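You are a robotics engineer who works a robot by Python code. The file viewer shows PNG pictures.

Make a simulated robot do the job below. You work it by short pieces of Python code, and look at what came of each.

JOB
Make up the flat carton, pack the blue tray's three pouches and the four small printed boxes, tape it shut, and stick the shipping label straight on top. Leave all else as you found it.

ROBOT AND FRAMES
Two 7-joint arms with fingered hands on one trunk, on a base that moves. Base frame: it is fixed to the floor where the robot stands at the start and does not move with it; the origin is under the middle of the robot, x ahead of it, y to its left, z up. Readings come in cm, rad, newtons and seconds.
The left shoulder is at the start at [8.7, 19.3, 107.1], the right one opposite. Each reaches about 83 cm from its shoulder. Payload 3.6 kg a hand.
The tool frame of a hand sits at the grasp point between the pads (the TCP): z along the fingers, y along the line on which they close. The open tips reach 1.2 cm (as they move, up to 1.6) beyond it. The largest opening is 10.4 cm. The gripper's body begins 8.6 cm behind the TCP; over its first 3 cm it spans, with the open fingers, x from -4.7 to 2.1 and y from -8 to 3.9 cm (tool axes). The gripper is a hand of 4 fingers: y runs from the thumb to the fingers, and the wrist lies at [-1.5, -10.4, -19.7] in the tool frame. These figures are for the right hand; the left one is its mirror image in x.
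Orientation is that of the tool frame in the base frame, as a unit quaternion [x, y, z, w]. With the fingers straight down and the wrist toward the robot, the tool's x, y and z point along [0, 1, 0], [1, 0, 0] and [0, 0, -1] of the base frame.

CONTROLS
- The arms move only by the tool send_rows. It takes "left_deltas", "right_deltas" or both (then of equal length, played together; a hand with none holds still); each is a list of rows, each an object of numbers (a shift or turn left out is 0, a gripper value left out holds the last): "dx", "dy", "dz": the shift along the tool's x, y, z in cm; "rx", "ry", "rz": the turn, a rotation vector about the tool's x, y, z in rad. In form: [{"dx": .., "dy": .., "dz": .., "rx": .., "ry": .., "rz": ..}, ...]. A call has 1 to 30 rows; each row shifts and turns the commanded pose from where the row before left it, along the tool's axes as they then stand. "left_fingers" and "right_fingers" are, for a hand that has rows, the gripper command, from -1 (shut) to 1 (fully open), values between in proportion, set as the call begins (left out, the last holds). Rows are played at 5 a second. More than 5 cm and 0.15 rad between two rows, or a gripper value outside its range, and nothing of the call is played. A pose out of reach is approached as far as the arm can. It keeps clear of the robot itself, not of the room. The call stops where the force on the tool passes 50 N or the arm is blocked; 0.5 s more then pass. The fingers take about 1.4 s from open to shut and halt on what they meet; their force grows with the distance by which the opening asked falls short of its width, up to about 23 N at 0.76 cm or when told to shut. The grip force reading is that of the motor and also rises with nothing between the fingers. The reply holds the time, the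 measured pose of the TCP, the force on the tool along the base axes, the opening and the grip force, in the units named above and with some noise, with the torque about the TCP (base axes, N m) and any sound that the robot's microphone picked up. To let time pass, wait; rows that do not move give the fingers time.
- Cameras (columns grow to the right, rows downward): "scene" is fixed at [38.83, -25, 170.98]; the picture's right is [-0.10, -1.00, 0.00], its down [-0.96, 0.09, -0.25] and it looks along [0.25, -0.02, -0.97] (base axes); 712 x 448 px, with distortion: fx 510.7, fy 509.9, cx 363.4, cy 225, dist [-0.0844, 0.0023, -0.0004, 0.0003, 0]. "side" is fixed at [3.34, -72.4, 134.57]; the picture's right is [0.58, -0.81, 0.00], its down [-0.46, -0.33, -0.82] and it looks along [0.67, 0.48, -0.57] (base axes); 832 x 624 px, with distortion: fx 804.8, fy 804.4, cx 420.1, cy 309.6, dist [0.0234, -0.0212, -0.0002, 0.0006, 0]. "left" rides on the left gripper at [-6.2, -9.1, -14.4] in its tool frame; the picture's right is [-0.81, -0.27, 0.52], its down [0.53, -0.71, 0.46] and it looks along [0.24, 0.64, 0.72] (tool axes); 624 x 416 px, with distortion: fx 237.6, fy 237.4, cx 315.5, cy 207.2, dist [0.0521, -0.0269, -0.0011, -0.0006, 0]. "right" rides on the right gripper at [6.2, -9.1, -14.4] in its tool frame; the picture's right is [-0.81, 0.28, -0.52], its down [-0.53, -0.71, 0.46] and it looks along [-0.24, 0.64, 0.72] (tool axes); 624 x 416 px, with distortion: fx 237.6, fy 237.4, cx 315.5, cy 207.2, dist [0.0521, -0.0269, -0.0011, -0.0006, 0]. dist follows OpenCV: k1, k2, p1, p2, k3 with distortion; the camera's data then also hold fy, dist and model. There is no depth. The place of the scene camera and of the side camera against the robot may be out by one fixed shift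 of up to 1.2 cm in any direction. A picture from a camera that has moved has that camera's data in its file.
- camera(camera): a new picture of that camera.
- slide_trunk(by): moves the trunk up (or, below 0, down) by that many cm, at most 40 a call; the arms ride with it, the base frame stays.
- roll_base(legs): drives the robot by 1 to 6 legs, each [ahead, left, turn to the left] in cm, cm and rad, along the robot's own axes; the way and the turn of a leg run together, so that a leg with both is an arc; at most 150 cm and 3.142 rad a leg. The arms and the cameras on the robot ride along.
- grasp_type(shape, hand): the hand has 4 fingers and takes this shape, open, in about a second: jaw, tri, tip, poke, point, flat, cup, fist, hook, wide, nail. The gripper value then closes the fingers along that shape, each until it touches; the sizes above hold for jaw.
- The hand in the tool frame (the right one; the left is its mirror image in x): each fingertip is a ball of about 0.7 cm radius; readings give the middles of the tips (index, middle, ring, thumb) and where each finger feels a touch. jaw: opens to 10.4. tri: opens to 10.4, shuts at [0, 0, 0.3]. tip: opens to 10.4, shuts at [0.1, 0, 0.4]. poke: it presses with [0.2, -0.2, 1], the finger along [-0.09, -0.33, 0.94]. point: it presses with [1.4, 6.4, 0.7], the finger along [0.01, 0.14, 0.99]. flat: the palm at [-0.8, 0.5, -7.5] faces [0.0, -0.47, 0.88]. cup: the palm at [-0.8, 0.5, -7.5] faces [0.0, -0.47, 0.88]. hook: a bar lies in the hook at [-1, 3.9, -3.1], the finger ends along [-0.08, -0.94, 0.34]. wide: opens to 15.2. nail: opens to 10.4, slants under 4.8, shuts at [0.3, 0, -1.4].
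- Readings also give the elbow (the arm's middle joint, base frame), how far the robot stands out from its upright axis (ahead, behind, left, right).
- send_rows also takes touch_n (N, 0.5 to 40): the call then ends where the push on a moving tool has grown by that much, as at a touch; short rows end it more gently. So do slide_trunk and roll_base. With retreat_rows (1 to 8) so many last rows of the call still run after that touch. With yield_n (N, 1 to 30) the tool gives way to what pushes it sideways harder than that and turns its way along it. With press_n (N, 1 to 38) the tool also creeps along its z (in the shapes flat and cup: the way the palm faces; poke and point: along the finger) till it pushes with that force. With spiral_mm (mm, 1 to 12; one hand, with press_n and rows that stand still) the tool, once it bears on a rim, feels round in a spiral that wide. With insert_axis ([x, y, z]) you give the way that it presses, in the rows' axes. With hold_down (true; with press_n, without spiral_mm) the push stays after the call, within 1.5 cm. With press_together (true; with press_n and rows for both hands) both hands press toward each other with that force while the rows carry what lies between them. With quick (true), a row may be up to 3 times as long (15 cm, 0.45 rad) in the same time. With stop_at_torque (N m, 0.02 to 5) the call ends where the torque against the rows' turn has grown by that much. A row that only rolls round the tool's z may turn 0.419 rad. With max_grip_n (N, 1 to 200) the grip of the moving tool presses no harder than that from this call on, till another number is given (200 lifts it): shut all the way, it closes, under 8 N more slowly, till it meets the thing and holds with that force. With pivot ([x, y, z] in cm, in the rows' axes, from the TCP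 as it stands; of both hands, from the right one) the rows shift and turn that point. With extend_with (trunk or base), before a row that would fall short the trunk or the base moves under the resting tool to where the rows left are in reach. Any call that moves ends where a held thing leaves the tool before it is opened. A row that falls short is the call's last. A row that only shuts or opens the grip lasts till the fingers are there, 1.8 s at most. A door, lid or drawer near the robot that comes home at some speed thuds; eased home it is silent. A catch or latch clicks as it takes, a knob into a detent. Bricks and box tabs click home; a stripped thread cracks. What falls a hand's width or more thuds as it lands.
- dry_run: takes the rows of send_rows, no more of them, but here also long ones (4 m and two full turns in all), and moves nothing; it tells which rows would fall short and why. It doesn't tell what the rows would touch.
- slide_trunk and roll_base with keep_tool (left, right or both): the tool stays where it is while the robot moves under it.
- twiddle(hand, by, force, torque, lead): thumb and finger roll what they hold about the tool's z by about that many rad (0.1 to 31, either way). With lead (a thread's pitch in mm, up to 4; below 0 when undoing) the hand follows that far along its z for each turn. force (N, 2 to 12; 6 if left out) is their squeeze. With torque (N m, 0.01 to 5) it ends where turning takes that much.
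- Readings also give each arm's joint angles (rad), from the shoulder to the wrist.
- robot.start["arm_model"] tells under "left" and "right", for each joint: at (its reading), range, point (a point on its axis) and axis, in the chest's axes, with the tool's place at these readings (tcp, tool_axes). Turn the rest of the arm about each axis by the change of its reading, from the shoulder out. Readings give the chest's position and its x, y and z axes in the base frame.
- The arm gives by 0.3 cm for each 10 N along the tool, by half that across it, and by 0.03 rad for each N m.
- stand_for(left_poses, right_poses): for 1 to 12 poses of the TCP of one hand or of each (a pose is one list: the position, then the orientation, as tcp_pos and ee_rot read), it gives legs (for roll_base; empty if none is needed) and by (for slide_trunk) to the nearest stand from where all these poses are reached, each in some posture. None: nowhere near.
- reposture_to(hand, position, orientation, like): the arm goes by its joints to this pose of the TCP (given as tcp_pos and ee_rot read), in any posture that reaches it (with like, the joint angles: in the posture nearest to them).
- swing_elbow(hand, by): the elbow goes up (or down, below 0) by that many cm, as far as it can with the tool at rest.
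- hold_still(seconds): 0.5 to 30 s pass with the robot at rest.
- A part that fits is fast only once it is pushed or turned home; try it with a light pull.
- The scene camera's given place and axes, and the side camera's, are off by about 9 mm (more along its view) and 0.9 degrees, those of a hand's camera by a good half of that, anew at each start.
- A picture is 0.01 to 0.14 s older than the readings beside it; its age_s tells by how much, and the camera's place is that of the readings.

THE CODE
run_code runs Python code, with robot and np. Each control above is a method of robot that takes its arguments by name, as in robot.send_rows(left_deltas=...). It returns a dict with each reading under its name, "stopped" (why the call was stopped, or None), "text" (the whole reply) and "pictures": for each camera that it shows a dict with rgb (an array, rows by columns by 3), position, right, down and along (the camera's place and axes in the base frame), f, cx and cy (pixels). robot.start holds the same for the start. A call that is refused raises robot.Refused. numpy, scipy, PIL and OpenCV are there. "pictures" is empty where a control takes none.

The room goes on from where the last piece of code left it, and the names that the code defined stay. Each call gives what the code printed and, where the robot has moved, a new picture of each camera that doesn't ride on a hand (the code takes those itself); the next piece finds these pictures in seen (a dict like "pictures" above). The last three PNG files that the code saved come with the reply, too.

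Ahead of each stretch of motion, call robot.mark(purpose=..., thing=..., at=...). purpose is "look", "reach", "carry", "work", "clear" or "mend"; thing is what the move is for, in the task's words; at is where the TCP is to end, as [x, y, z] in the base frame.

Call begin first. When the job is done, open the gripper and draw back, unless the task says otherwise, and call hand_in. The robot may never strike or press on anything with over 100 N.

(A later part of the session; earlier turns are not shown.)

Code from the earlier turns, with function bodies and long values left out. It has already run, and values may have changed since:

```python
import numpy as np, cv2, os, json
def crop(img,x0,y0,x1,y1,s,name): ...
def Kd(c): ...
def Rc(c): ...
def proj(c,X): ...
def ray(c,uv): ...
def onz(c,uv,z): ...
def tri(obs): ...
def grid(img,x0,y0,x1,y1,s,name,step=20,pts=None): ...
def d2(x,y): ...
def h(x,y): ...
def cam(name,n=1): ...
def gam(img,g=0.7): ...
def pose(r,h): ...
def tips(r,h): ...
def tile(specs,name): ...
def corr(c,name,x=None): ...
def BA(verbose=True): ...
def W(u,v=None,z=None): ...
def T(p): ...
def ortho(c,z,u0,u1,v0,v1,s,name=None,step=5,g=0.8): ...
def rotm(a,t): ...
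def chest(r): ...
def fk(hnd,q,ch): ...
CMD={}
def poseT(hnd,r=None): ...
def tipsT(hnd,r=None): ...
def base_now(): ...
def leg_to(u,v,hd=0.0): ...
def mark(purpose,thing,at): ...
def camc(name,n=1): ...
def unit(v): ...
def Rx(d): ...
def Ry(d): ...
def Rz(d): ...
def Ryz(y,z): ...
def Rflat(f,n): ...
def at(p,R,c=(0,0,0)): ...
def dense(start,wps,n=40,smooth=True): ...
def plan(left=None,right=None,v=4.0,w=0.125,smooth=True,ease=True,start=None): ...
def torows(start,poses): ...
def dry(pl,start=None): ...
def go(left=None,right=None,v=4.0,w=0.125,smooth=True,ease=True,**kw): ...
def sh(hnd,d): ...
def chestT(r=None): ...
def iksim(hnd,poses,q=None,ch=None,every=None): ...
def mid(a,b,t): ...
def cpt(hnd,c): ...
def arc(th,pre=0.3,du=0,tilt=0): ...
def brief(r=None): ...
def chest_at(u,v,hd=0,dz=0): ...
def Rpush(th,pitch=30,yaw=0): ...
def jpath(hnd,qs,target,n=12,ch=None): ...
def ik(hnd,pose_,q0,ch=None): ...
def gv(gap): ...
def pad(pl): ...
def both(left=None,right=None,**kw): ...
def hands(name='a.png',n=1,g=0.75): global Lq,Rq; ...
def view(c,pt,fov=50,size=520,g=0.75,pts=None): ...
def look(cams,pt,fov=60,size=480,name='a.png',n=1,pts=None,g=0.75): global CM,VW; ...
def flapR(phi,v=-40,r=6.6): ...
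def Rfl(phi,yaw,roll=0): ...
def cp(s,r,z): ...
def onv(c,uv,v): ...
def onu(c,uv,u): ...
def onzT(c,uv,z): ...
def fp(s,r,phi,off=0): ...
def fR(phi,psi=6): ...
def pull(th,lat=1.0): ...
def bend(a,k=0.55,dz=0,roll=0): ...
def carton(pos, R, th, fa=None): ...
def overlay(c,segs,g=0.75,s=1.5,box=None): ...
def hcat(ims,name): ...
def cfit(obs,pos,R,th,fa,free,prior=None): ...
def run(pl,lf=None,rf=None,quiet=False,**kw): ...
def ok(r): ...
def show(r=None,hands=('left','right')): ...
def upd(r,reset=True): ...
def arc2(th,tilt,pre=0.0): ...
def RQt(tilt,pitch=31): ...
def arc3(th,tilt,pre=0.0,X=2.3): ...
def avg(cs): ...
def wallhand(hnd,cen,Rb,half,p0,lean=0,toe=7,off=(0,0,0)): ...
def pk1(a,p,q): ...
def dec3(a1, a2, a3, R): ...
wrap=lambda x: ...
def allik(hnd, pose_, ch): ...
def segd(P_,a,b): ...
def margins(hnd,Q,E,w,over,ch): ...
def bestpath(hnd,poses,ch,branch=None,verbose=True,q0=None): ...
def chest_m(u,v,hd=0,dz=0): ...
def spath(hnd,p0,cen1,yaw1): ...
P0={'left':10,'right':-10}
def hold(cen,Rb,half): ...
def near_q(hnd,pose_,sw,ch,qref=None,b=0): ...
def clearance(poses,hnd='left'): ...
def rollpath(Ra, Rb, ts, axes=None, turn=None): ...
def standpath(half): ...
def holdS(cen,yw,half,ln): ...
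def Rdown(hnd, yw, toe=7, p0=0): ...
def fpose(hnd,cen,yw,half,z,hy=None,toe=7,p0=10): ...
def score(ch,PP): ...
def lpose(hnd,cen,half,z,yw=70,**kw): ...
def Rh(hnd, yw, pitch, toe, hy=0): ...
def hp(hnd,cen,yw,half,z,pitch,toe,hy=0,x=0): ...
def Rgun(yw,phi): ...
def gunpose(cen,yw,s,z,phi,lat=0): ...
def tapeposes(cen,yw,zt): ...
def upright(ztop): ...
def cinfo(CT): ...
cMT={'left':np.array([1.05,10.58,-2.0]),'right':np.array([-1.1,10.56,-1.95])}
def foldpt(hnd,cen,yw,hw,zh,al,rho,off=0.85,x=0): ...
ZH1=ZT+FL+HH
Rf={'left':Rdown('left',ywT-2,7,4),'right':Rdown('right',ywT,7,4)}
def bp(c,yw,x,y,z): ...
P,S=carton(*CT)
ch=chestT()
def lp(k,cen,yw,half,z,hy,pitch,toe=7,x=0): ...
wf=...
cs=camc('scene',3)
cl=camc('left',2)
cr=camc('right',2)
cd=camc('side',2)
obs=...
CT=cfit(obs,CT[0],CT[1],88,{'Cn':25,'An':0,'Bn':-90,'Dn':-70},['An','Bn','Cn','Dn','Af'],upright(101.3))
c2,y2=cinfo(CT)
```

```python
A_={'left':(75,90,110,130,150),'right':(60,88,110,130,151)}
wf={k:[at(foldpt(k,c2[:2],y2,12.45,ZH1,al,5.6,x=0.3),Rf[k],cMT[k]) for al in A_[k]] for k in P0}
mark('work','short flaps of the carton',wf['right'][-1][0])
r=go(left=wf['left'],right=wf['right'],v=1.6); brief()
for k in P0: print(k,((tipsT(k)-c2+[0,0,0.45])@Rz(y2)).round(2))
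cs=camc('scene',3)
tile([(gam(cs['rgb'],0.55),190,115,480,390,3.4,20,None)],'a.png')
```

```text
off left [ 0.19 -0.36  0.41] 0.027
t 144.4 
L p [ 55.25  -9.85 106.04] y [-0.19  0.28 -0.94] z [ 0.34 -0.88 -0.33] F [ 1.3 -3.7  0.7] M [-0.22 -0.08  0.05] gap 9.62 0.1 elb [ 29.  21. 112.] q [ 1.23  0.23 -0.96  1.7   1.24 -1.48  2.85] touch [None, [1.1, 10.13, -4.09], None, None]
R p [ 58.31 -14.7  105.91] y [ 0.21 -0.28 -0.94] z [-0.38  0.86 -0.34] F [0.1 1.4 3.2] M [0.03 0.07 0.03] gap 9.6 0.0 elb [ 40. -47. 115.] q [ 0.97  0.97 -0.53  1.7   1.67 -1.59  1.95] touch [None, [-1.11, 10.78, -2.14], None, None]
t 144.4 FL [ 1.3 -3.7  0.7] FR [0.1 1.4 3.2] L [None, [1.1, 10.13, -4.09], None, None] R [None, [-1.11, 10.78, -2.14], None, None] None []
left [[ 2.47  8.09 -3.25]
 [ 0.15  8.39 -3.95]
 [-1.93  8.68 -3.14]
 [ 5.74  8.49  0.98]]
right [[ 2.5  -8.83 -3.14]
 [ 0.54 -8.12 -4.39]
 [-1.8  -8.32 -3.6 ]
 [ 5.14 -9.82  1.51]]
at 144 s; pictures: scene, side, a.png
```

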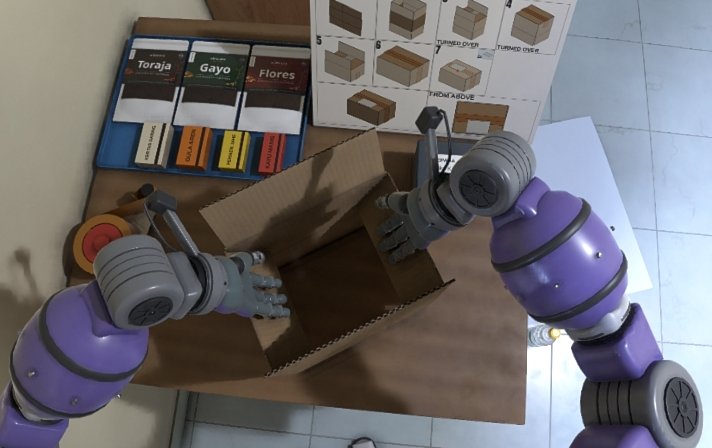

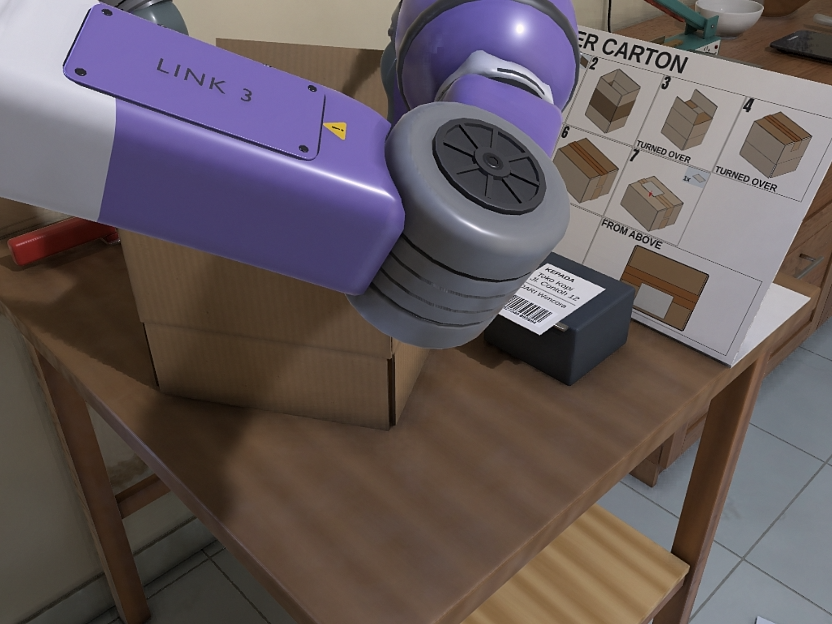

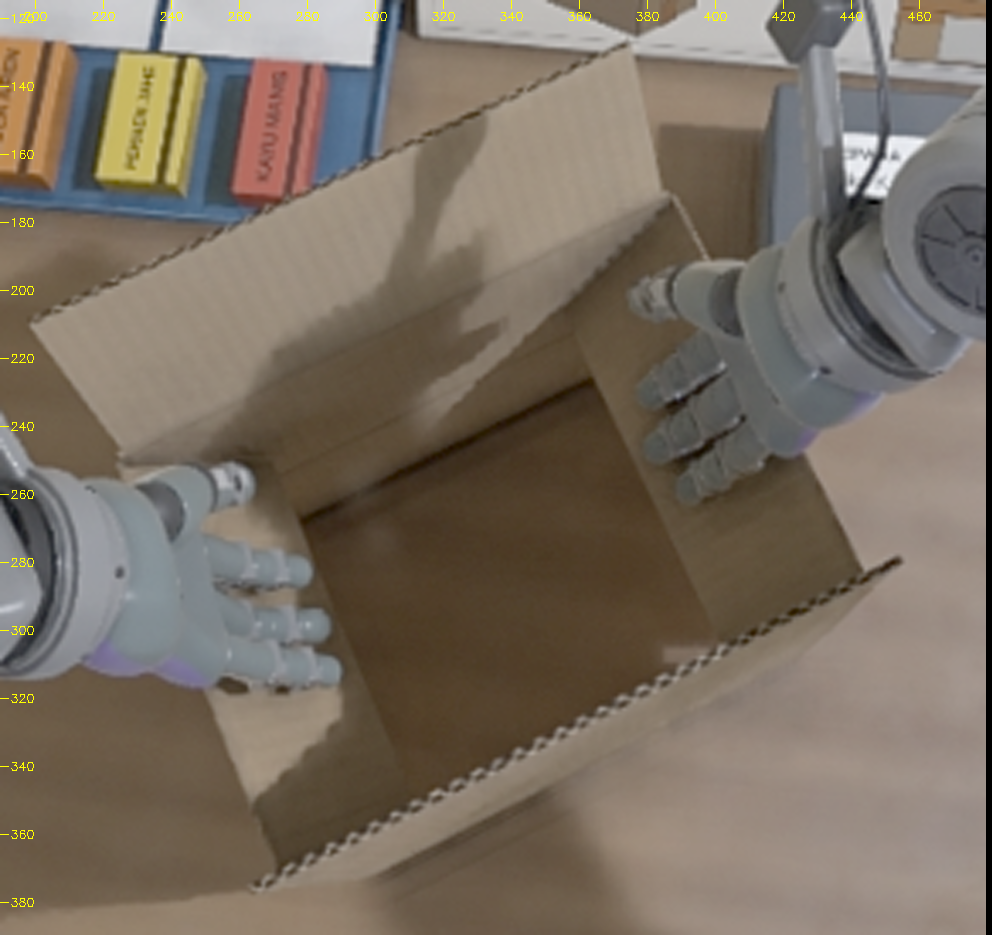

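```python
def flapang(c,key,uv,CT,rng=(-178,0)):
    best=None
    for a in np.arange(*rng,0.5):
        P,_=carton(CT[0],CT[1],CT[2],{**CT[3],key[:2]:a}); e=np.linalg.norm(proj(c,W(P[key]))[0]-uv)
        if best is None or e<best[0]: best=(e,a)
    return best
obs=[(cs,'An0',(455,279)),(cs,'An1',(264,376)),(cs,'Cn0',(199,209.5)),(cs,'Cn1',(375,127.5)),(cs,'c3n',(387,171.5)),(cs,'c2n',(224,249))]
CS=cfit(obs,CT[0],CT[1],88,{'Cn':25,'An':0},['An','Cn'],upright(101.3)); cinfo(CS)
print(flapang(cs,'Dn0',(357.5,209),CS),flapang(cs,'Bn1',(270,252),CS))
print('earlier rest',flapang(cs,'Dn0',(335.5,188),CS),flapang(cs,'Bn1',(285,223.5),CS))
```

```text
pos [ 54.28 -27.72 101.31] ypr [111.22  89.97  80.85] theta 88.0 {'Cn': 23.1, 'An': 3.8} res [0.2 0.2 0.2 0.1 0.1 0.5]
top centre [ 55.78 -12.59 101.32] yaw 30.4 theta 88.0
(np.float64(6.3646633833946265), np.float64(-144.5)) (np.float64(4.55878967585748), np.float64(-147.0))
earlier rest (np.float64(1.082633549991644), np.float64(-66.0)) (np.float64(1.7412945313123953), np.float64(-88.5))
at 144 s; pictures: none, as the robot has not moved
```

```python
def Ljaw(cen,yw,s,z,lat=0,tilt=0,twist=0,roll=0):
    # left jaw pointing down, thumb on the left flap; tilt: wrist leans to the near end; roll: wrist leans left
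    R=Rz(yw)@Rx(-tilt)@Ry(roll)@Rz(twist)@Ryz([-1,0,0],[0,0,-1])
    return bp(cen,yw,lat,s,z),R
p,R=Ljaw((54,-11),70,9,102,tilt=20,roll=20); print(R, p+R@[1.5,-10.4,-19.7])
for yw,cen,b in((70,(54,-11),(-1,-14,0)),(60,(54,-11),(-1,-10,-5)),(50,(54,-12),(-1,-8,-10)),(50,(54,-12),(-1,-14,0)),(40,(54,-12),(0,-6,-15))):
    ch=chest_m(*b); Q,mm,c,E=bestpath('right',tapeposes(cen,yw,101.2),ch,branch=0,verbose=False); print(yw,b,'R',mm.round(2))
    for tilt,roll in((0,0),(20,0),(20,20)):
        ps=[Ljaw(cen,yw,8.5,108,0,tilt,0,roll),Ljaw(cen,yw,8.5,102,0,tilt,0,roll),Ljaw(cen,yw,3,102,10,tilt,0,roll)]
        Q,mm,c,E=bestpath('left',ps,ch,branch=0,verbose=False); print('   L',tilt,roll,mm.round(2),Q[:,6].round(1),Q[:,5].round(1),E[1].round(0),E[2].round(0))
```

```text
[[ 0.88 -0.43  0.19]
 [-0.32 -0.84 -0.43]
 [ 0.34  0.32 -0.88]] [ 47.71   8.86 116.57]
70 (-1, -14, 0) R [0.55 0.65 0.81 0.66 0.16 0.26 0.3 ]
   L 0 0 [0.71 0.78 0.49] [-1.1 -1.2 -1.6] [-1.3 -1.2 -1.5] [ 30.  21. 124.] [ 32.  16. 124.]
   L 20 0 [0.72 0.77 0.65] [-1.1 -1.2 -1.6] [-1.3 -1.2 -1.4] [ 25.  24. 115.] [ 27.  22. 117.]
   L 20 20 [0.66 0.72 0.51] [-1.5 -1.6 -1.9] [-1.2 -1.2 -1.5] [ 24.  24. 115.] [ 28.  20. 117.]
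60 (-1, -10, -5) R [0.68 0.73 0.81 0.64 0.29 0.33 0.39]
   L 0 0 [0.64 0.71 0.43] [-1.3 -1.4 -1.8] [-1.3 -1.3 -1.6] [ 33.  22. 125.] [ 35.  14. 125.]
   L 20 0 [0.6  0.62 0.56] [-1.2 -1.3 -1.7] [-1.4 -1.3 -1.5] [ 28.  25. 115.] [ 31.  22. 117.]
   L 20 20 [0.51 0.57 0.41] [-1.6 -1.7 -2.1] [-1.3 -1.3 -1.6] [ 28.  26. 117.] [ 33.  19. 120.]
50 (-1, -8, -10) R [0.7  0.69 0.63 0.56 0.28 0.34 0.38]
   L 0 0 [ 0.57  0.64 -0.57] [-1.4 -1.5 -2. ] [-1.4 -1.4 -1.8] [ 35.  21. 125.] [ 37.   7. 125.]
   L 20 0 [0.54 0.55 0.51] [-1.4 -1.5 -1.9] [-1.4 -1.3 -1.5] [ 31.  26. 117.] [ 34.  21. 119.]
   L 20 20 [ 0.57  0.6  -1.03] [-1.7 -1.8 -2.3] [-1.4 -1.4 -1.8] [ 31.  25. 117.] [ 37.  12. 122.]
50 (-1, -14, 0) R [0.65 0.65 0.6  0.51 0.34 0.39 0.42]
   L 0 0 [ 0.5   0.56 -3.56] [-1.6 -1.7 -2.1] [-1.5 -1.4 -1.8] [ 32.  17. 127.] [ 34.   5. 125.]
   L 20 0 [0.72 0.78 0.5 ] [-1.7 -1.7 -2.2] [-1.3 -1.2 -1.5] [ 28.  23. 122.] [ 32.  14. 124.]
   L 20 20 [ 0.46  0.5  -4.63] [-1.9 -2.  -2.4] [-1.5 -1.5 -1.9] [ 29.  20. 119.] [ 33.   9. 122.]
40 (0, -6, -15) R [0.67 0.67 0.63 0.54 0.27 0.32 0.35]
   L 0 0 [ 0.53  0.6  -1.16] [-1.6 -1.6 -2.1] [-1.5 -1.4 -1.8] [ 38.  21. 126.] [ 39.   7. 125.]
   L 20 0 [0.5  0.51 0.45] [-1.5 -1.6 -2. ] [-1.5 -1.4 -1.6] [ 34.  27. 117.] [ 38.  19. 121.]
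   L 20 20 [ 0.47  0.5  -2.51] [-1.9 -2.  -2.4] [-1.5 -1.5 -1.9] [ 35.  25. 118.] [ 39.  11. 122.]
at 144 s; pictures: none, as the robot has not moved
```

```python
TIPS={'left':np.array([[-1.22,9.6,-2.42],[1.03,10.58,-2.0],[3.25,9.7,-2.38],[-3.99,5.7,-4.75]]),'right':np.array([[1.2,9.62,-2.5],[-1.1,10.56,-1.95],[-3.27,9.83,-2.37],[4.1,5.67,-4.74]])}
def onflap(k,R,cen,yw,hw,zh,al,rho,ref,off=0.85,x=0,verbose=False):
    # yw: frame whose +Y side is the left hand's wall
    sg=1 if k=='left' else -1; a=np.radians(al); Fy=Rz(yw)
    n=Fy@[0,sg*np.cos(a),np.sin(a)]; e=Fy@[0,-sg*np.sin(a),np.cos(a)]; h=bp(cen,yw,x,sg*hw,zh)
    cref=np.average(TIPS[k][:3],axis=0,weights=ref)
    p=h+rho*e-R@cref; tp=p+TIPS[k]@R.T-h; dn=tp@n; de=tp@e
    p=p+n*(off-dn[:3].min()); tp=p+TIPS[k]@R.T-h
    if verbose: print(k,al,'n',(tp@n).round(1),'e',(tp@e).round(1),'x',(tp@Fy[:,0]).round(1))
    return p,R
c2=np.array([55.7,-12.65,101.3]); y2=30.5; cY=np.array([54,-11.]); yY=63
RL0,RR0=Rh('left',-22,75,7),Rh('right',-6,100,7)
RL1,RR1=Rh('left',-24,80,7),Rh('right',-12,102,7)
aL=onflap('left',RL0,c2,y2-90,8.8,ZH1,-23,6.6,[0,0,1],off=2.0,verbose=True); aR=onflap('right',RR0,c2,y2-90,8.8,ZH1,-3,6.8,[1,0,0],off=2.0,verbose=True)
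up=lambda ps,dz:(ps[0]+[0,0,dz],ps[1])
wl=[at(bp(c2,y2,0.3,9.2,ZH1-4.5),Rf['left'],cMT['left']),at(bp(c2,y2,0.3,7.2,ZH1-1),Rf['left'],cMT['left']),at(bp(c2,y2,2,7,ZH1+6),mid(Rf['left'],RL0,0.2),cMT['left']),at(bp(c2,y2,8.5,4,ZH1+11.0),mid(Rf['left'],RL0,0.65),cMT['left']),up(aL,4.2),aL]
wr=[at(bp(c2,y2,0.3,-9.3,ZH1-4.5),Rf['right'],cMT['right']),at(bp(c2,y2,0.3,-7.2,ZH1-1),Rf['right'],cMT['right']),at(bp(c2,y2,-1,-7,ZH1+7),mid(Rf['right'],RR0,0.2),cMT['right']),at(bp(c2,y2,-6,-4.5,ZH1+11.5),mid(Rf['right'],RR0,0.65),cMT['right']),up(aR,4.6),aR]
pl=plan(left=wl,right=wr,v=3.2); print(len(pl['left']))
for i in range(len(pl['left'])):
    print(i,*[((pl[k][i][0]+TIPS[k]@pl[k][i][1].T-[c2[0],c2[1],ZH1])@Rz(y2))[:3][:,[0,2]].round(1).tolist() for k in P0])
fl=[onflap('left',RL0,c2,y2-90,8.8,ZH1,5,6.8,[0,0,1],verbose=True)]; fr=[onflap('right',RR0,c2,y2-90,8.8,ZH1,22,6.8,[1,0,0],verbose=True)]
for t in(0.33,0.66,1.0):
    c=c2[:2]*(1-t)+cY*t; y=y2+(yY-y2)*t
    fl.append(onflap('left',mid(RL0,RL1,t),c,y-90,8.8,ZH1,5+15*t,6.8,[0,0,1],verbose=True)); fr.append(onflap('right',mid(RR0,RR1,t),c,y-90,8.8,ZH1,22+8*t,6.8,[1,0,0],verbose=True))
gl=[onflap('left',RL1,cY,yY-90,8.8,ZH1,a,5.8,[1,1,1],verbose=True) for a in(45,70,90)]; gr=[onflap('right',RR1,cY,yY-90,8.8,ZH1,a,5.8,[1,1,1],verbose=True) for a in(48,70,90)]
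d=dry(plan(left=wl+fl+gl,right=wr+fr+gr,v=3.2))
```

```text
left -23 n [4.  3.5 2.  3.5] e [ 8.8  6.9  6.6 14.1] x [ 3.3  1.9 -0.   4. ]
right -3 n [ 2.   3.9  5.6 -0.8] e [ 6.8  6.2  7.5 10.6] x [ 0.  -1.6 -2.6  2.6]
13
0 [[2.6, -2.8], [0.3, -3.7], [-1.8, -2.6]] [[2.5, -2.5], [0.3, -3.7], [-1.9, -3.0]]
1 [[2.6, -0.2], [0.3, -1.1], [-1.8, 0.0]] [[2.5, 0.1], [0.3, -1.1], [-1.9, -0.4]]
2 [[3.2, 2.4], [1.0, 1.5], [-1.2, 2.5]] [[2.0, 3.1], [-0.2, 1.9], [-2.4, 2.6]]
3 [[3.7, 5.0], [1.5, 4.0], [-0.6, 5.0]] [[1.6, 6.0], [-0.6, 4.8], [-2.8, 5.6]]
4 [[4.5, 7.6], [2.4, 6.5], [0.3, 7.4]] [[0.9, 8.6], [-1.2, 7.5], [-3.4, 8.3]]
5 [[6.2, 9.7], [4.2, 8.5], [2.1, 9.4]] [[-0.4, 10.4], [-2.6, 9.4], [-4.7, 10.2]]
6 [[8.3, 11.6], [6.4, 10.3], [4.5, 11.0]] [[-2.2, 11.8], [-4.3, 10.9], [-6.3, 11.8]]
7 [[10.4, 12.4], [8.7, 11.0], [6.9, 11.6]] [[-4.1, 12.4], [-6.2, 11.5], [-8.1, 12.5]]
8 [[12.8, 12.1], [11.2, 10.6], [9.5, 11.2]] [[-6.9, 12.2], [-8.9, 11.4], [-10.8, 12.5]]
9 [[14.8, 11.5], [13.4, 10.0], [11.8, 10.4]] [[-9.6, 11.8], [-11.5, 11.1], [-13.3, 12.2]]
10 [[15.9, 10.2], [14.7, 8.6], [13.2, 8.9]] [[-11.2, 10.8], [-13.1, 10.2], [-14.8, 11.4]]
11 [[15.9, 7.5], [14.7, 5.9], [13.2, 6.3]] [[-11.2, 7.9], [-13.1, 7.2], [-14.8, 8.4]]
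12 [[15.9, 6.5], [14.7, 4.9], [13.2, 5.3]] [[-11.2, 6.7], [-13.1, 6.0], [-14.8, 7.2]]
left 5 n [3.7 2.3 0.8 5.7] e [ 7.8  6.3  6.8 12.7] x [3.3 1.9 0.  4. ]
right 22 n [ 0.8  2.4  4.4 -0.1] e [ 6.8  5.5  5.9 11.4] x [ 0.  -1.6 -2.6  2.6]
left 9.95 n [3.  1.8 0.9 5.3] e [ 7.6  6.2  6.8 12.2] x [3.8 2.1 0.  4.9]
right 24.64 n [0.9 2.  3.8 0.7] e [ 6.8  5.6  6.1 11.1] x [-0.  -1.9 -3.3  3.2]
left 14.9 n [2.3 1.3 0.8 4.8] e [ 7.5  6.2  6.8 11.9] x [ 4.2  2.3 -0.   5.7]
right 27.28 n [0.8 1.5 3.  1.5] e [ 6.8  5.8  6.4 10.8] x [-0.  -2.2 -3.9  3.6]
left 20.0 n [1.5 0.8 0.9 4.1] e [ 7.5  6.2  6.8 11.8] x [4.4 2.3 0.  6.3]
right 30.0 n [0.9 1.  2.2 2.4] e [ 6.8  6.   6.8 10.3] x [ 0.  -2.4 -4.3  3.8]
left 45 n [2.  0.9 1.2 6.1] e [6.2 5.3 5.8 9. ] x [ 2.1  0.1 -2.2  4. ]
left 70 n [2.3 0.8 1.3 7.2] e [5.9 5.6 5.9 6.7] x [ 2.1  0.1 -2.2  4. ]
left 90 n [2.3 0.8 1.4 7.2] e [5.6 5.8 6.  4.7] x [ 2.1  0.1 -2.2  4. ]
right 48 n [0.9 0.9 2.2 3.5] e [6.2 5.4 5.8 9.1] x [ 2.2 -0.2 -2.   6. ]
right 70 n [1.2 0.8 2.3 4.6] e [6.3 5.6 5.4 8. ] x [ 2.2 -0.2 -2.   6. ]
right 90 n [1.4 0.8 2.1 5.2] e [6.4 5.8 5.2 6.8] x [ 2.2 -0.2 -2.   6. ]
left hand would fall short: row 11 (row 11: the arm is stretched; short by 0.5 cm and 0.017 rad; another posture of the arm reaches the last pose; with extend_with the robot looks for a place from which the rows are in reach)
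at 145 s; pictures: scene, side
```

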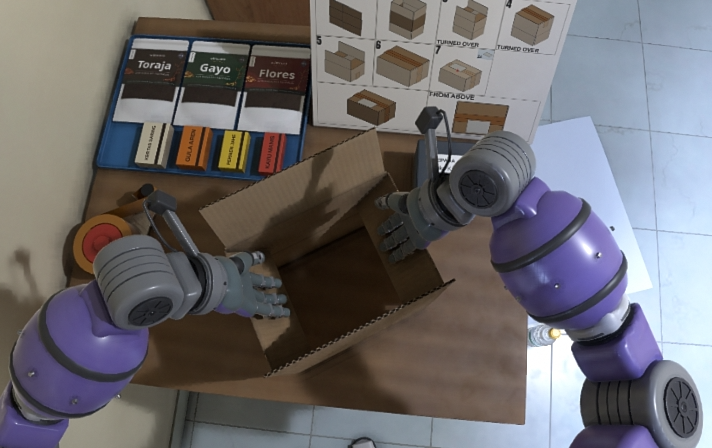

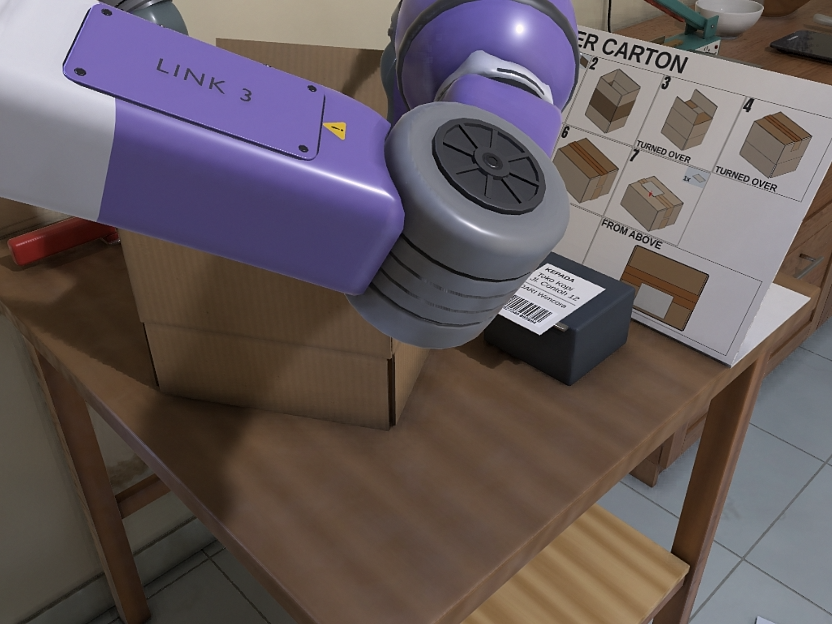

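```python
RL0,RR0=Rh('left',-20,68,5),Rh('right',-6,98,9)
aL=onflap('left',RL0,c2,y2-90,8.8,ZH1,-23,6.8,[0,0,1],off=1.8,verbose=True); aR=onflap('right',RR0,c2,y2-90,8.8,ZH1,-3,7.0,[1,0,0],off=1.8,verbose=True)
wl=[at(bp(c2,y2,0.3,9.2,ZH1-4.4),Rf['left'],cMT['left']),at(bp(c2,y2,0.3,7.2,ZH1-1),Rf['left'],cMT['left']),at(bp(c2,y2,2,7,ZH1+6),mid(Rf['left'],RL0,0.25),cMT['left']),at(bp(c2,y2,8.5,4,ZH1+10.8),mid(Rf['left'],RL0,0.75),cMT['left']),up(aL,4.0),aL]
wr=[at(bp(c2,y2,0.3,-9.3,ZH1-4.4),Rf['right'],cMT['right']),at(bp(c2,y2,0.3,-7.2,ZH1-1),Rf['right'],cMT['right']),at(bp(c2,y2,-1,-7,ZH1+7),mid(Rf['right'],RR0,0.2),cMT['right']),at(bp(c2,y2,-6,-4.5,ZH1+11.5),mid(Rf['right'],RR0,0.65),cMT['right']),up(aR,4.4),aR]
fl=[onflap('left',RL0,c2,y2-90,8.8,ZH1,5,6.8,[0,0,1])]; fr=[onflap('right',RR0,c2,y2-90,8.8,ZH1,22,7.0,[1,0,0])]
for t in(0.33,0.66,1.0):
    c=c2[:2]*(1-t)+cY*t; y=y2+(yY-y2)*t
    fl.append(onflap('left',mid(RL0,RL1,t),c,y-90,8.8,ZH1,5+15*t,6.8,[0,0,1])); fr.append(onflap('right',mid(RR0,RR1,t),c,y-90,8.8,ZH1,22+8*t,7.0,[1,0,0]))
d=dry(plan(left=wl+fl+gl,right=wr+fr+gr,v=3.2))
if d['text'].startswith('every row') or 'every row is in reach' in d['text']:
    mark('reach','long flaps of the carton',aR[0])
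    r=go(left=wl,right=wr,v=3.0); brief()
```

```text
left -23 n [3.6 3.3 1.8 2.6] e [ 9.5  7.4  6.8 14.7] x [ 3.1  1.8 -0.   3.3]
right -3 n [ 1.8  3.7  5.4 -0.8] e [ 7.   6.4  7.6 10.9] x [-0.  -1.6 -2.6  2.7]
every row is in reach
t 147.9 
L p [ 65.21 -11.64 115.66] y [ 0.45  0.24 -0.86] z [-0.15 -0.93 -0.34] F [-0.2 -1.  -0.1] M [0.03 0.01 0.  ] gap 9.62 0.1 elb [ 36.  15. 124.] q [ 1.68 -0.04 -1.09  0.88  1.62 -1.38  1.64] touch 
R p [ 46.54 -12.57 116.51] y [-0.16 -0.29 -0.94] z [ 0.02  0.95 -0.3 ] F [-0.3  0.1  0.3] M [-0.01 -0.    0.  ] gap 9.6 0.1 elb [ 36. -54. 126.] q [ 1.32  1.42 -0.83  2.37  1.94 -1.21  2.95] touch 
t 147.9 FL [-0.2 -1.  -0.1] FR [-0.3  0.1  0.3] L None R None None []
at 148 s; pictures: scene, side
```

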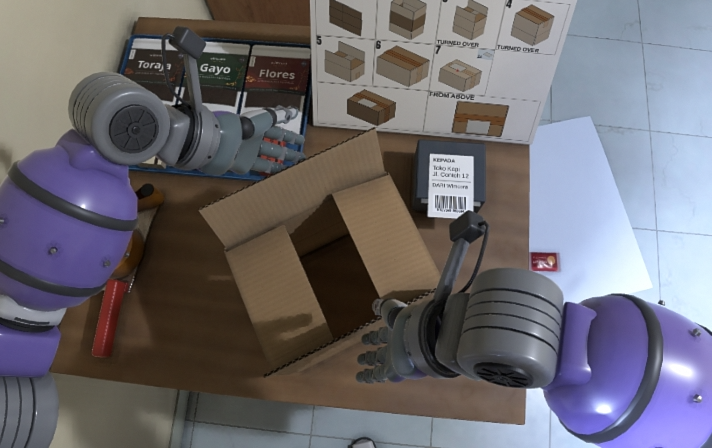

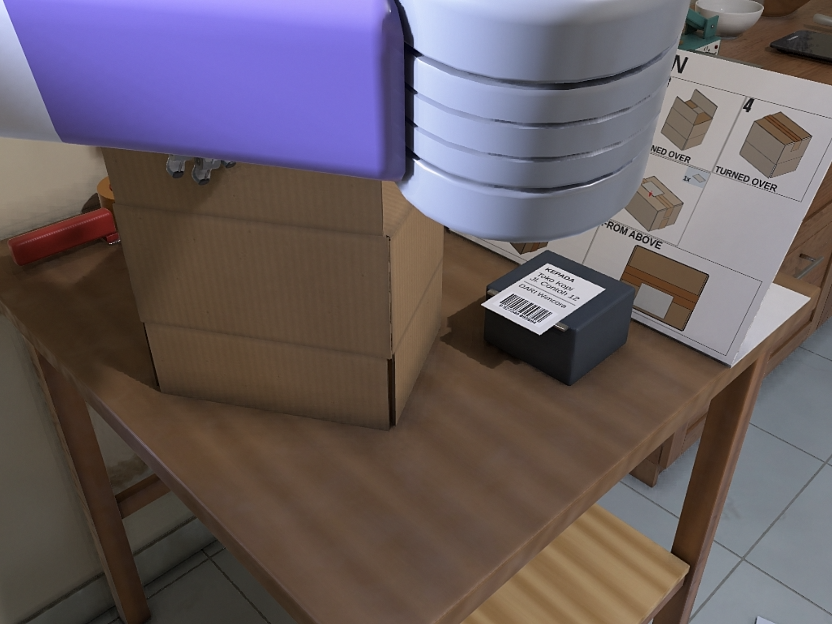

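```python
cs=camc('scene',3)
print(flapang(cs,'Dn0',(332,196),CS),flapang(cs,'Bn1',(285,224.5),CS))
mark('work','long flaps of the carton',fr[-1][0])
r=go(left=fl,right=fr,v=1.2); brief()
```

```text
(np.float64(0.8300519235027914), np.float64(-85.0)) (np.float64(1.1875173785287954), np.float64(-90.5))
  off left [0.5  0.74 0.34] 0.052
  off right [-0.59 -0.44  0.15] 0.052
t 150.4 
L p [ 57.27  -9.67 116.68] y [ 0.33  0.28 -0.9 ] z [-0.29 -0.88 -0.38] F [12.  11.2  2.6] M [ 1.08 -1.11 -0.55] gap 9.62 0.1 elb [ 35.  19. 124.] q [ 1.68  0.1  -1.08  1.18  1.69 -1.6   1.83] touch [[-1.01, 9.56, -2.04], [1.19, 10.79, -2.12], [3.46, 10.23, -2.74], None]
R p [ 52.21 -11.23 115.8 ] y [-0.3  -0.34 -0.89] z [ 0.08  0.92 -0.38] F [-12.8 -11.5   6.5] M [-1.31  1.15 -0.46] gap 0.0 0.0 elb [ 40. -51. 126.] q [ 1.59  1.25 -1.11  2.13  1.93 -1.32  3.05] touch [[0.95, 10.02, -2.89], [-0.92, 10.75, -1.84], None, None]
t 150.4 FL [12.  11.2  2.6] FR [-12.8 -11.5   6.5] L [[-1.01, 9.56, -2.04], [1.19, 10.79, -2.12], [3.46, 10.23, -2.74], None] R [[0.95, 10.02, -2.89], [-0.92, 10.75, -1.84], None, None] None []
at 150 s; pictures: scene, side
```

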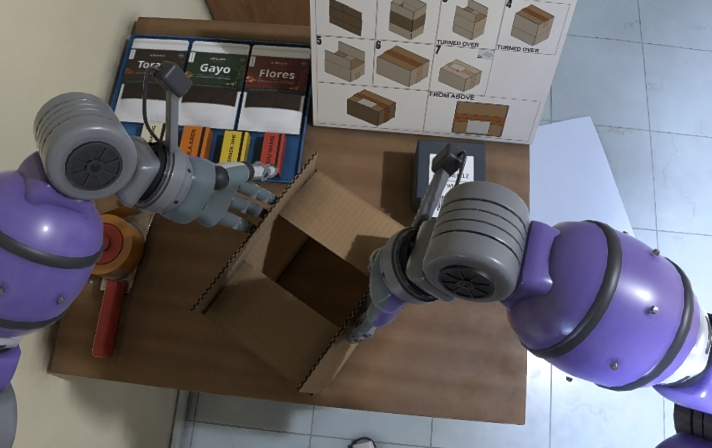

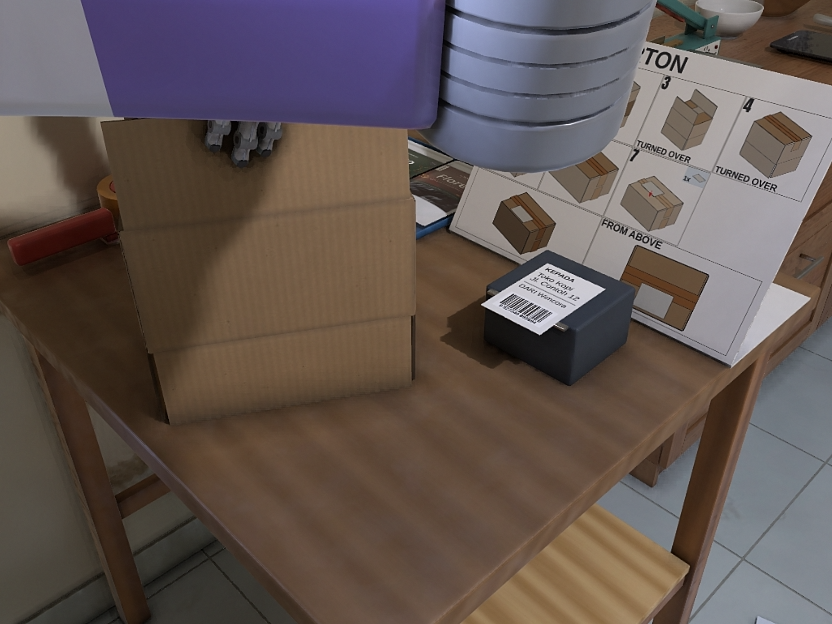

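```python
cs=camc('scene',3); cd=camc('side',3); cl=camc('left',2); cr=camc('right',2)
tile([(gam(cs['rgb'],0.55),175,135,440,410,3.4,20,None)],'a.png')
tile([(gam(cd['rgb'],0.7),80,100,450,440,2.6,20,None)],'b.png')
look([cl,cr],np.r_[cY,102],fov=75,size=640,name='c.png',g=0.6)
```

```text
at 150 s; pictures: a.png, b.png, c.png
```

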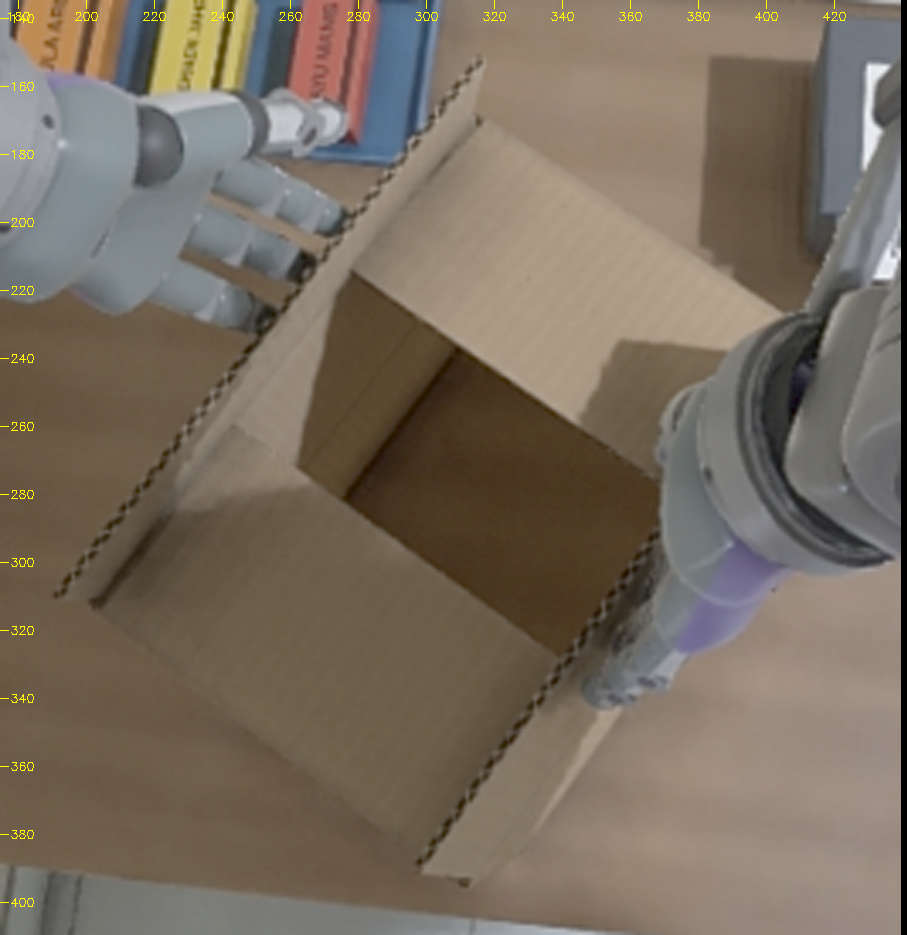

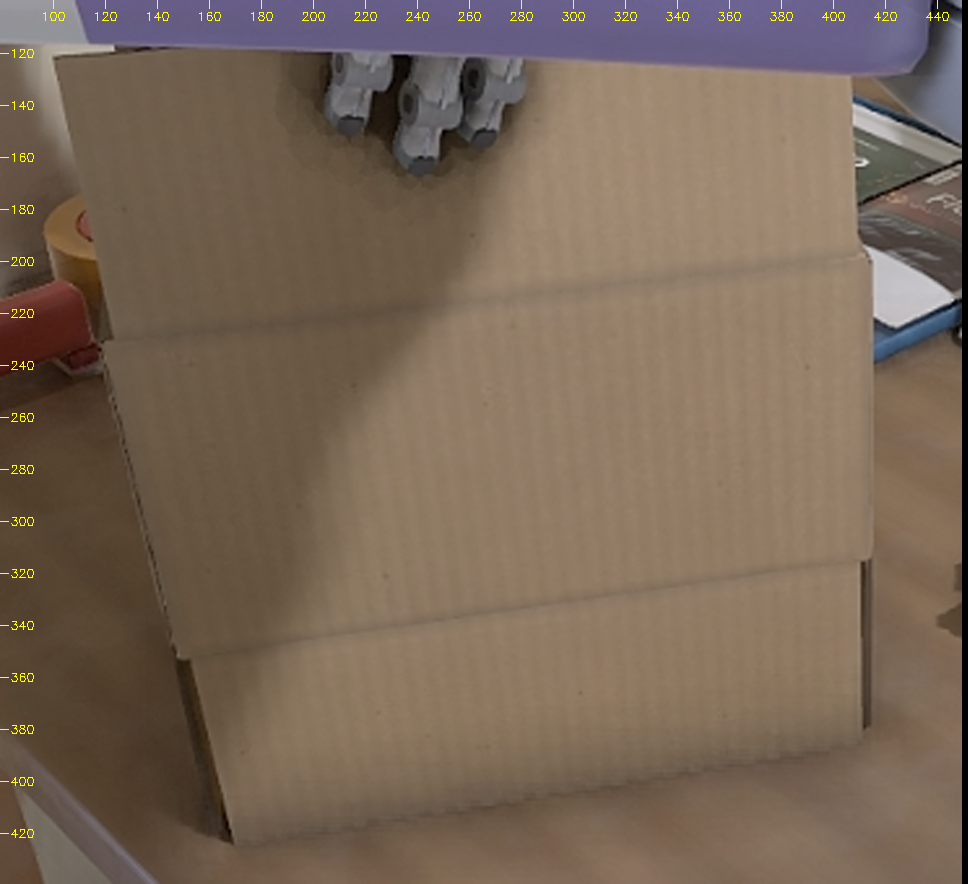

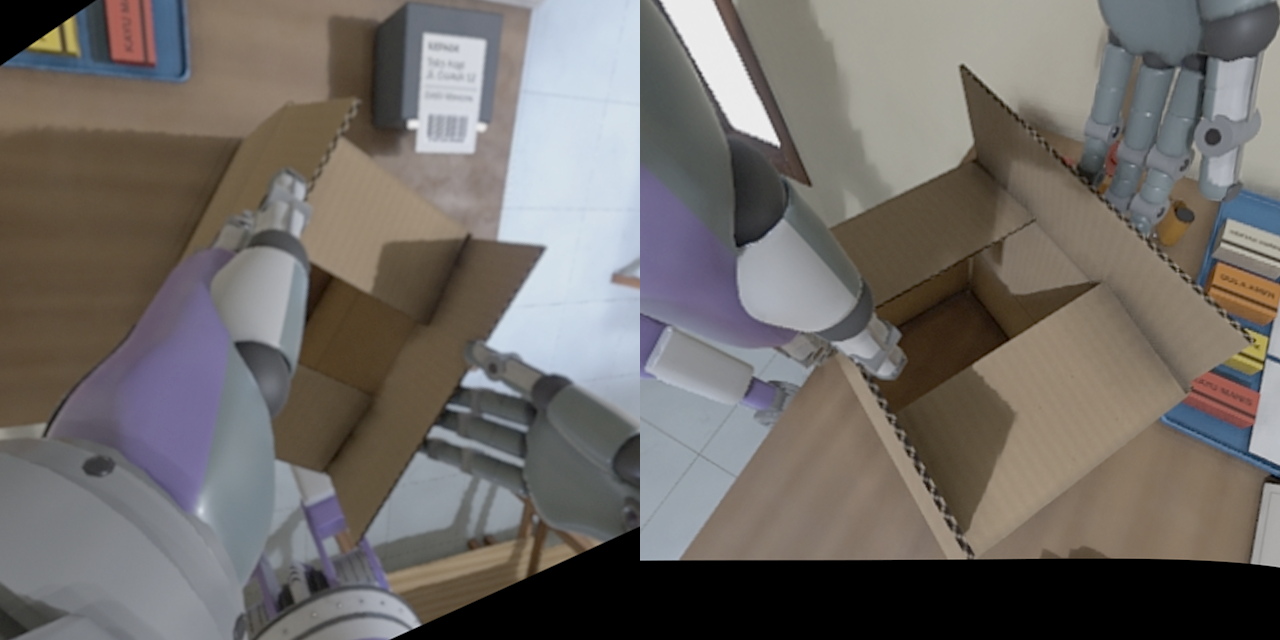

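```python
obs=[(cs,'An1',(297.5,390)),(cs,'Cn0',(191,310.5)),(cs,'Cn1',(316,152)),(cs,'c3n',(315.5,169.5)),(cs,'c2n',(202,313)),(cs,'c1n',(311.5,394.5)),(cs,'Dn0',(278.5,214)),(cs,'Bn1',(243,259)),
(cd,'c0f',(414.5,315)),(cd,'c0n',(414,198)),(cd,'c1f',(148,353)),(cd,'c1n',(118,232)),(cd,'An1',(100,121.5)),(cd,'Af0',(411,386)),(cd,'Af1',(169,425)),
(VW[1],'Cn0',(963-640,66)),(VW[1],'Cn1',(1254-640,342)),(VW[1],'Bn1',(1035-640,220)),(VW[1],'Dn0',(1101-640,283)),(VW[1],'An0',(972-640,556)),(VW[0],'An0',(546,247)),(VW[0],'Dn1',(428,324)),(VW[0],'Bn0',(375,397)),(VW[0],'Cn1',(357,100))]
CT=cfit(obs,np.array([61,-24,101.3]),Rz(62)@Ry(90),88,{'Cn':-10,'An':-10,'Bn':-88,'Dn':-85},['An','Bn','Cn','Dn','Af'],upright(101.3)); c3,y3=cinfo(CT)
for k in P0: print(k,((tipsT(k)-[c3[0],c3[1],ZH1])@Rz(y3)).round(2))
look([cl,cr],np.r_[cY,102],fov=42,size=700,name='c.png',g=0.55)
```

```text
pos [ 60.17 -24.57 101.65] ypr [ -8.46  89.81 -66.16] theta 90.9 {'Cn': -8.5, 'An': -6.6, 'Bn': -85.8, 'Dn': -76.8, 'Af': 5.8} res [2.6 1.4 1.3 1.7 1.2 0.8 1.4 2.6 4.1 0.7 4.5 0.9 4.8 3.6 0.2 0.7 2.3 1.8 1.6 5.1 4.1 2.7 6.5 6.5]
top centre [ 54.17 -10.2  101.62] yaw 57.7 theta 90.9
left [[ 8.66 -4.19  8.15]
 [ 8.84 -2.11  6.53]
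 [ 8.64  0.1   6.94]
 [ 9.32 -5.9  13.2 ]]
right [[-8.79 -0.19  6.81]
 [-9.03  1.83  6.18]
 [-9.34  3.79  7.87]
 [-6.91 -4.19 10.5 ]]
at 150 s; pictures: c.png
```

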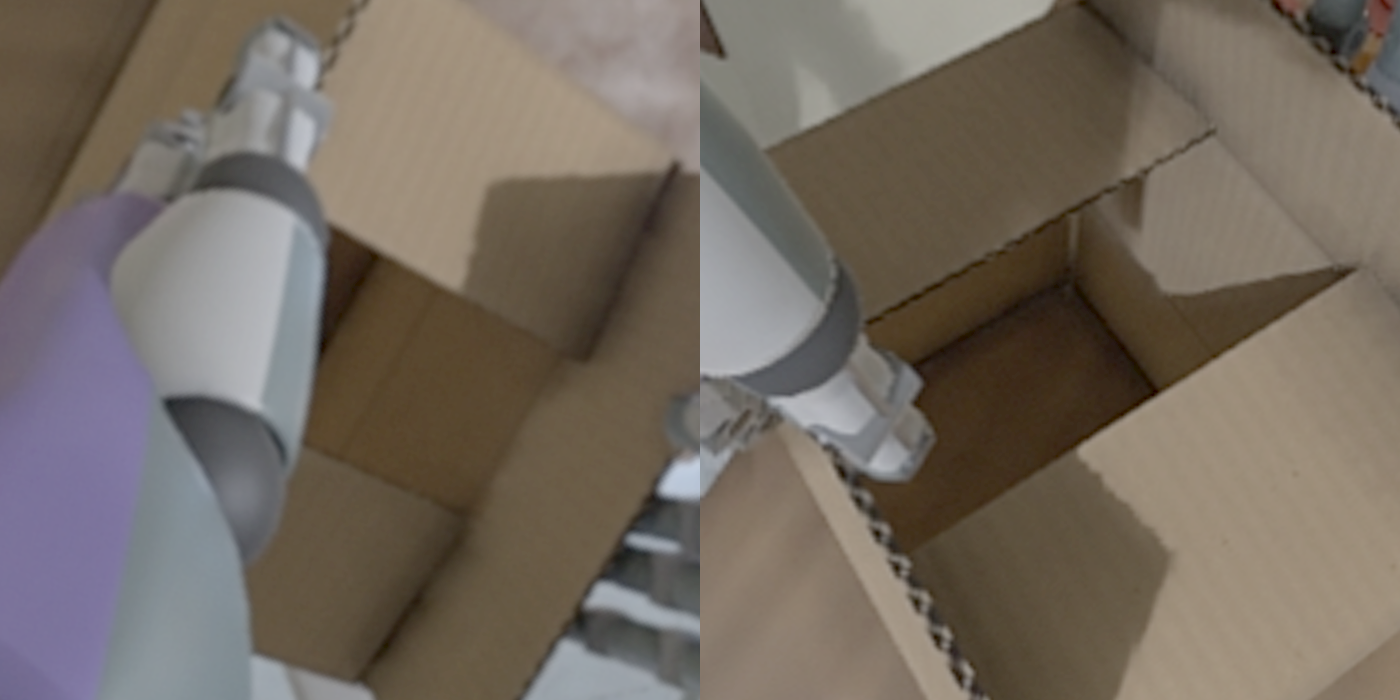

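```python
c3=np.array([54.25,-10.3,101.3]); y3=57.7
ch=chestT()
for hy in(15,5,-5):
    for pitch in(90,100):
        R=Rh('left',hy,pitch,2); ps=[onflap('left',R,c3,y3,12.45,ZH1,a,6.3,[0,0,1],x=-1.5) for a in(60,110,168)]
        Q,mm,c,E=bestpath('left',ps,ch,branch=0,verbose=False); print('L',hy,pitch,mm.round(2),Q[:,6].round(2),Q[:,5].round(1),E[1].round(0))
for hy in(58,48,38):
    R=Rh('right',hy,86,2); ps=[onflap('right',R,c3,y3,12.45,ZH1,a,6.8,[1,1,1]) for a in(60,110,168)]
    Q,mm,c,E=bestpath('right',ps,ch,branch=0,verbose=False); print('R',hy,mm.round(2),Q[:,6].round(2),Q[:,5].round(1),E[1].round(0))
```

```text
L 15 90 [0.4  0.36 0.24] [2.61 2.61 2.76] [-0.6 -0.6 -0.4] [ 32.  18. 141.]
L 15 100 [0.41 0.46 0.41] [2.55 2.51 2.54] [-0.9 -0.8 -0.7] [ 34.  19. 136.]
L 5 90 [0.49 0.51 0.42] [2.51 2.49 2.59] [-0.8 -0.7 -0.6] [ 33.  20. 137.]
L 5 100 [0.52 0.5  0.55] [2.49 2.42 2.46] [-1.1 -1.  -0.9] [ 35.  19. 132.]
L -5 90 [0.59 0.56 0.58] [2.41 2.37 2.43] [-1.  -0.9 -0.8] [ 34.  21. 133.]
L -5 100 [0.56 0.49 0.61] [2.44 2.35 2.38] [-1.4 -1.3 -1.2] [ 35.  19. 127.]
R 58 [0.57 0.65 0.66] [1.44 1.47 1.29] [-1.4 -1.3 -1.3] [ 47. -42. 131.]
R 48 [0.61 0.71 0.72] [1.66 1.69 1.5 ] [-1.4 -1.3 -1.3] [ 46. -43. 129.]
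R 38 [0.7  0.78 0.79] [1.84 1.88 1.7 ] [-1.3 -1.2 -1.2] [ 45. -44. 129.]
at 150 s; pictures: none, as the robot has not moved
```

```python
RLb,RRb=Rh('left',8,98,2),Rh('right',52,88,2)
def rel(k,c=c3,y=y3): return (cpt(k,cMT[k])-[c[0],c[1],ZH1])@Rz(y)
print(rel('left'),rel('right'))
R0l,R0r=CMD['left'][1],CMD['right'][1]
sl=[onflap('left',RLb,c3,y3,12.45,ZH1,a,6.3,[0,0,1],x=-1.6,verbose=True) for a in(70,100,125,148,169)]
sr=[onflap('right',RRb,c3,y3,12.45,ZH1,a,6.6,[1,1,1],verbose=True) for a in(62,97,125,148,170)]
wl=[at(bp(c3,y3,12.3,-2,ZH1+6.8),R0l,cMT['left']),at(bp(c3,y3,11.5,-0.5,ZH1+11),mid(R0l,RLb,0.15),cMT['left']),at(bp(c3,y3,4,5.5,ZH1+10.8),mid(R0l,RLb,0.75),cMT['left']),sl[0]]
wr=[at(bp(c3,y3,-11.0,1.5,ZH1+6.8),R0r,cMT['right']),at(bp(c3,y3,-10,0,ZH1+11),mid(R0r,RRb,0.15),cMT['right']),at(bp(c3,y3,-3,-5.5,ZH1+11),mid(R0r,RRb,0.78),cMT['right']),sr[0]]
d=dry(plan(left=wl+sl[1:],right=wr+sr[1:],v=3.0))
if 'every row is in reach' in d['text']:
    mark('mend','short flaps of the carton',sr[0][0])
    r=go(left=wl,right=wr,v=2.6); brief()
```

```text
[ 6.93 -1.79  6.14] [-7.49  1.64  5.91]
left 70 n [0.9 0.9 2.6 4. ] e [ 9.3  7.3  6.3 12.9] x [ 2.8  1.4 -0.   5.3]
left 100 n [1.9 0.8 1.8 6.3] e [ 9.7  8.   6.3 11.3] x [ 2.8  1.4 -0.   5.3]
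left 125 n [2.5 0.8 1.  7.2] e [9.4 8.3 6.3 9. ] x [2.8 1.4 0.  5.3]
left 148 n [3.5 1.5 0.8 7.6] e [8.5 8.2 6.3 6.3] x [ 2.8  1.4 -0.   5.3]
left 169 n [4.1 2.1 0.9 7.2] e [7.5 7.8 6.3 3.9] x [2.8 1.4 0.  5.3]
right 62 n [2.  0.9 1.4 6.4] e [6.6 6.3 6.8 8.3] x [ 2.2 -0.  -2.2  4.9]
right 97 n [2.  0.9 1.6 6.5] e [6.3 6.7 6.8 5.2] x [ 2.2 -0.  -2.2  4.9]
right 125 n [1.6 0.8 1.6 5.1] e [6.1 7.  6.7 3. ] x [ 2.2 -0.  -2.2  4.9]
right 148 n [1.2 0.8 1.4 3.2] e [6.  7.2 6.6 1.8] x [ 2.2 -0.  -2.2  4.9]
right 170 n [0.8 1.  1.2 1.1] e [6.  7.2 6.5 1.4] x [ 2.2 -0.  -2.2  4.9]
every row is in reach
t 153.8 
L p [ 52.31 -13.54 112.96] y [-0.17  0.4  -0.9 ] z [ 0.06 -0.91 -0.42] F [ 0.2  0.  -0.1] M [-0.04  0.    0.  ] gap 9.62 0.0 elb [ 33.  21. 123.] q [ 1.63  0.17 -1.21  1.56  1.68 -1.5   2.75] touch 
R p [ 55.57  -9.52 113.63] y [ 0.36 -0.23 -0.9 ] z [-0.7   0.57 -0.42] F [0.2 0.  0.1] M [ 0.02 -0.01 -0.03] gap 0.0 0.1 elb [ 47. -41. 124.] q [ 1.6   0.85 -1.1   1.54  1.89 -1.75  1.74] touch 
t 153.8 FL [ 0.2  0.  -0.1] FR [0.2 0.  0.1] L None R None None []
at 154 s; pictures: scene, side
```

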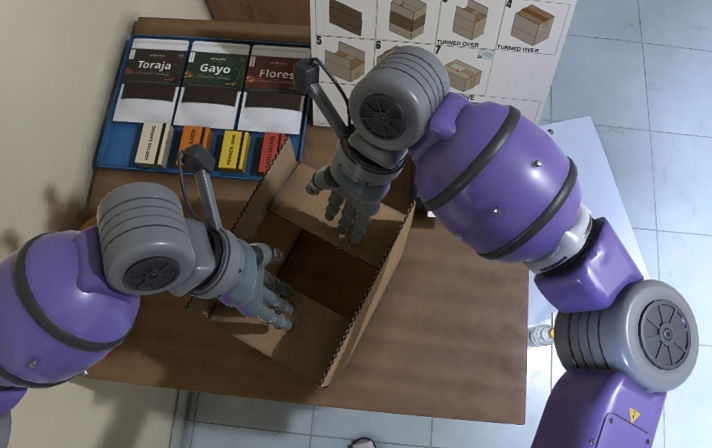

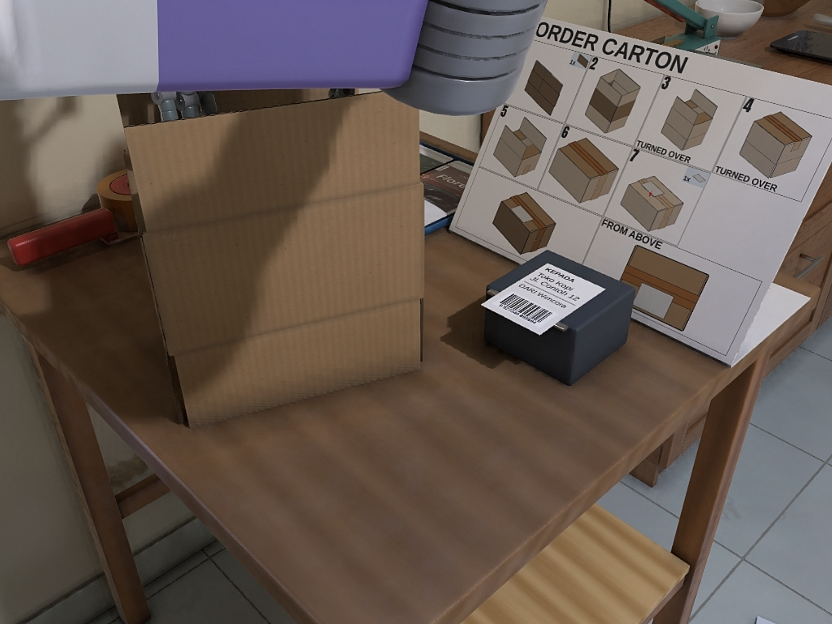

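```python
cs=camc('scene',3); cd=camc('side',3); cl=camc('left',2); cr=camc('right',2)
tile([(gam(cs['rgb'],0.55),175,125,440,400,3.0,20,None)],'a.png')
tile([(gam(cd['rgb'],0.7),100,70,450,440,2.4,20,None)],'b.png')
look([cl,cr],np.r_[c3[:2],101],fov=75,size=640,name='c.png',g=0.6)
```

```text
at 154 s; pictures: a.png, b.png, c.png
```

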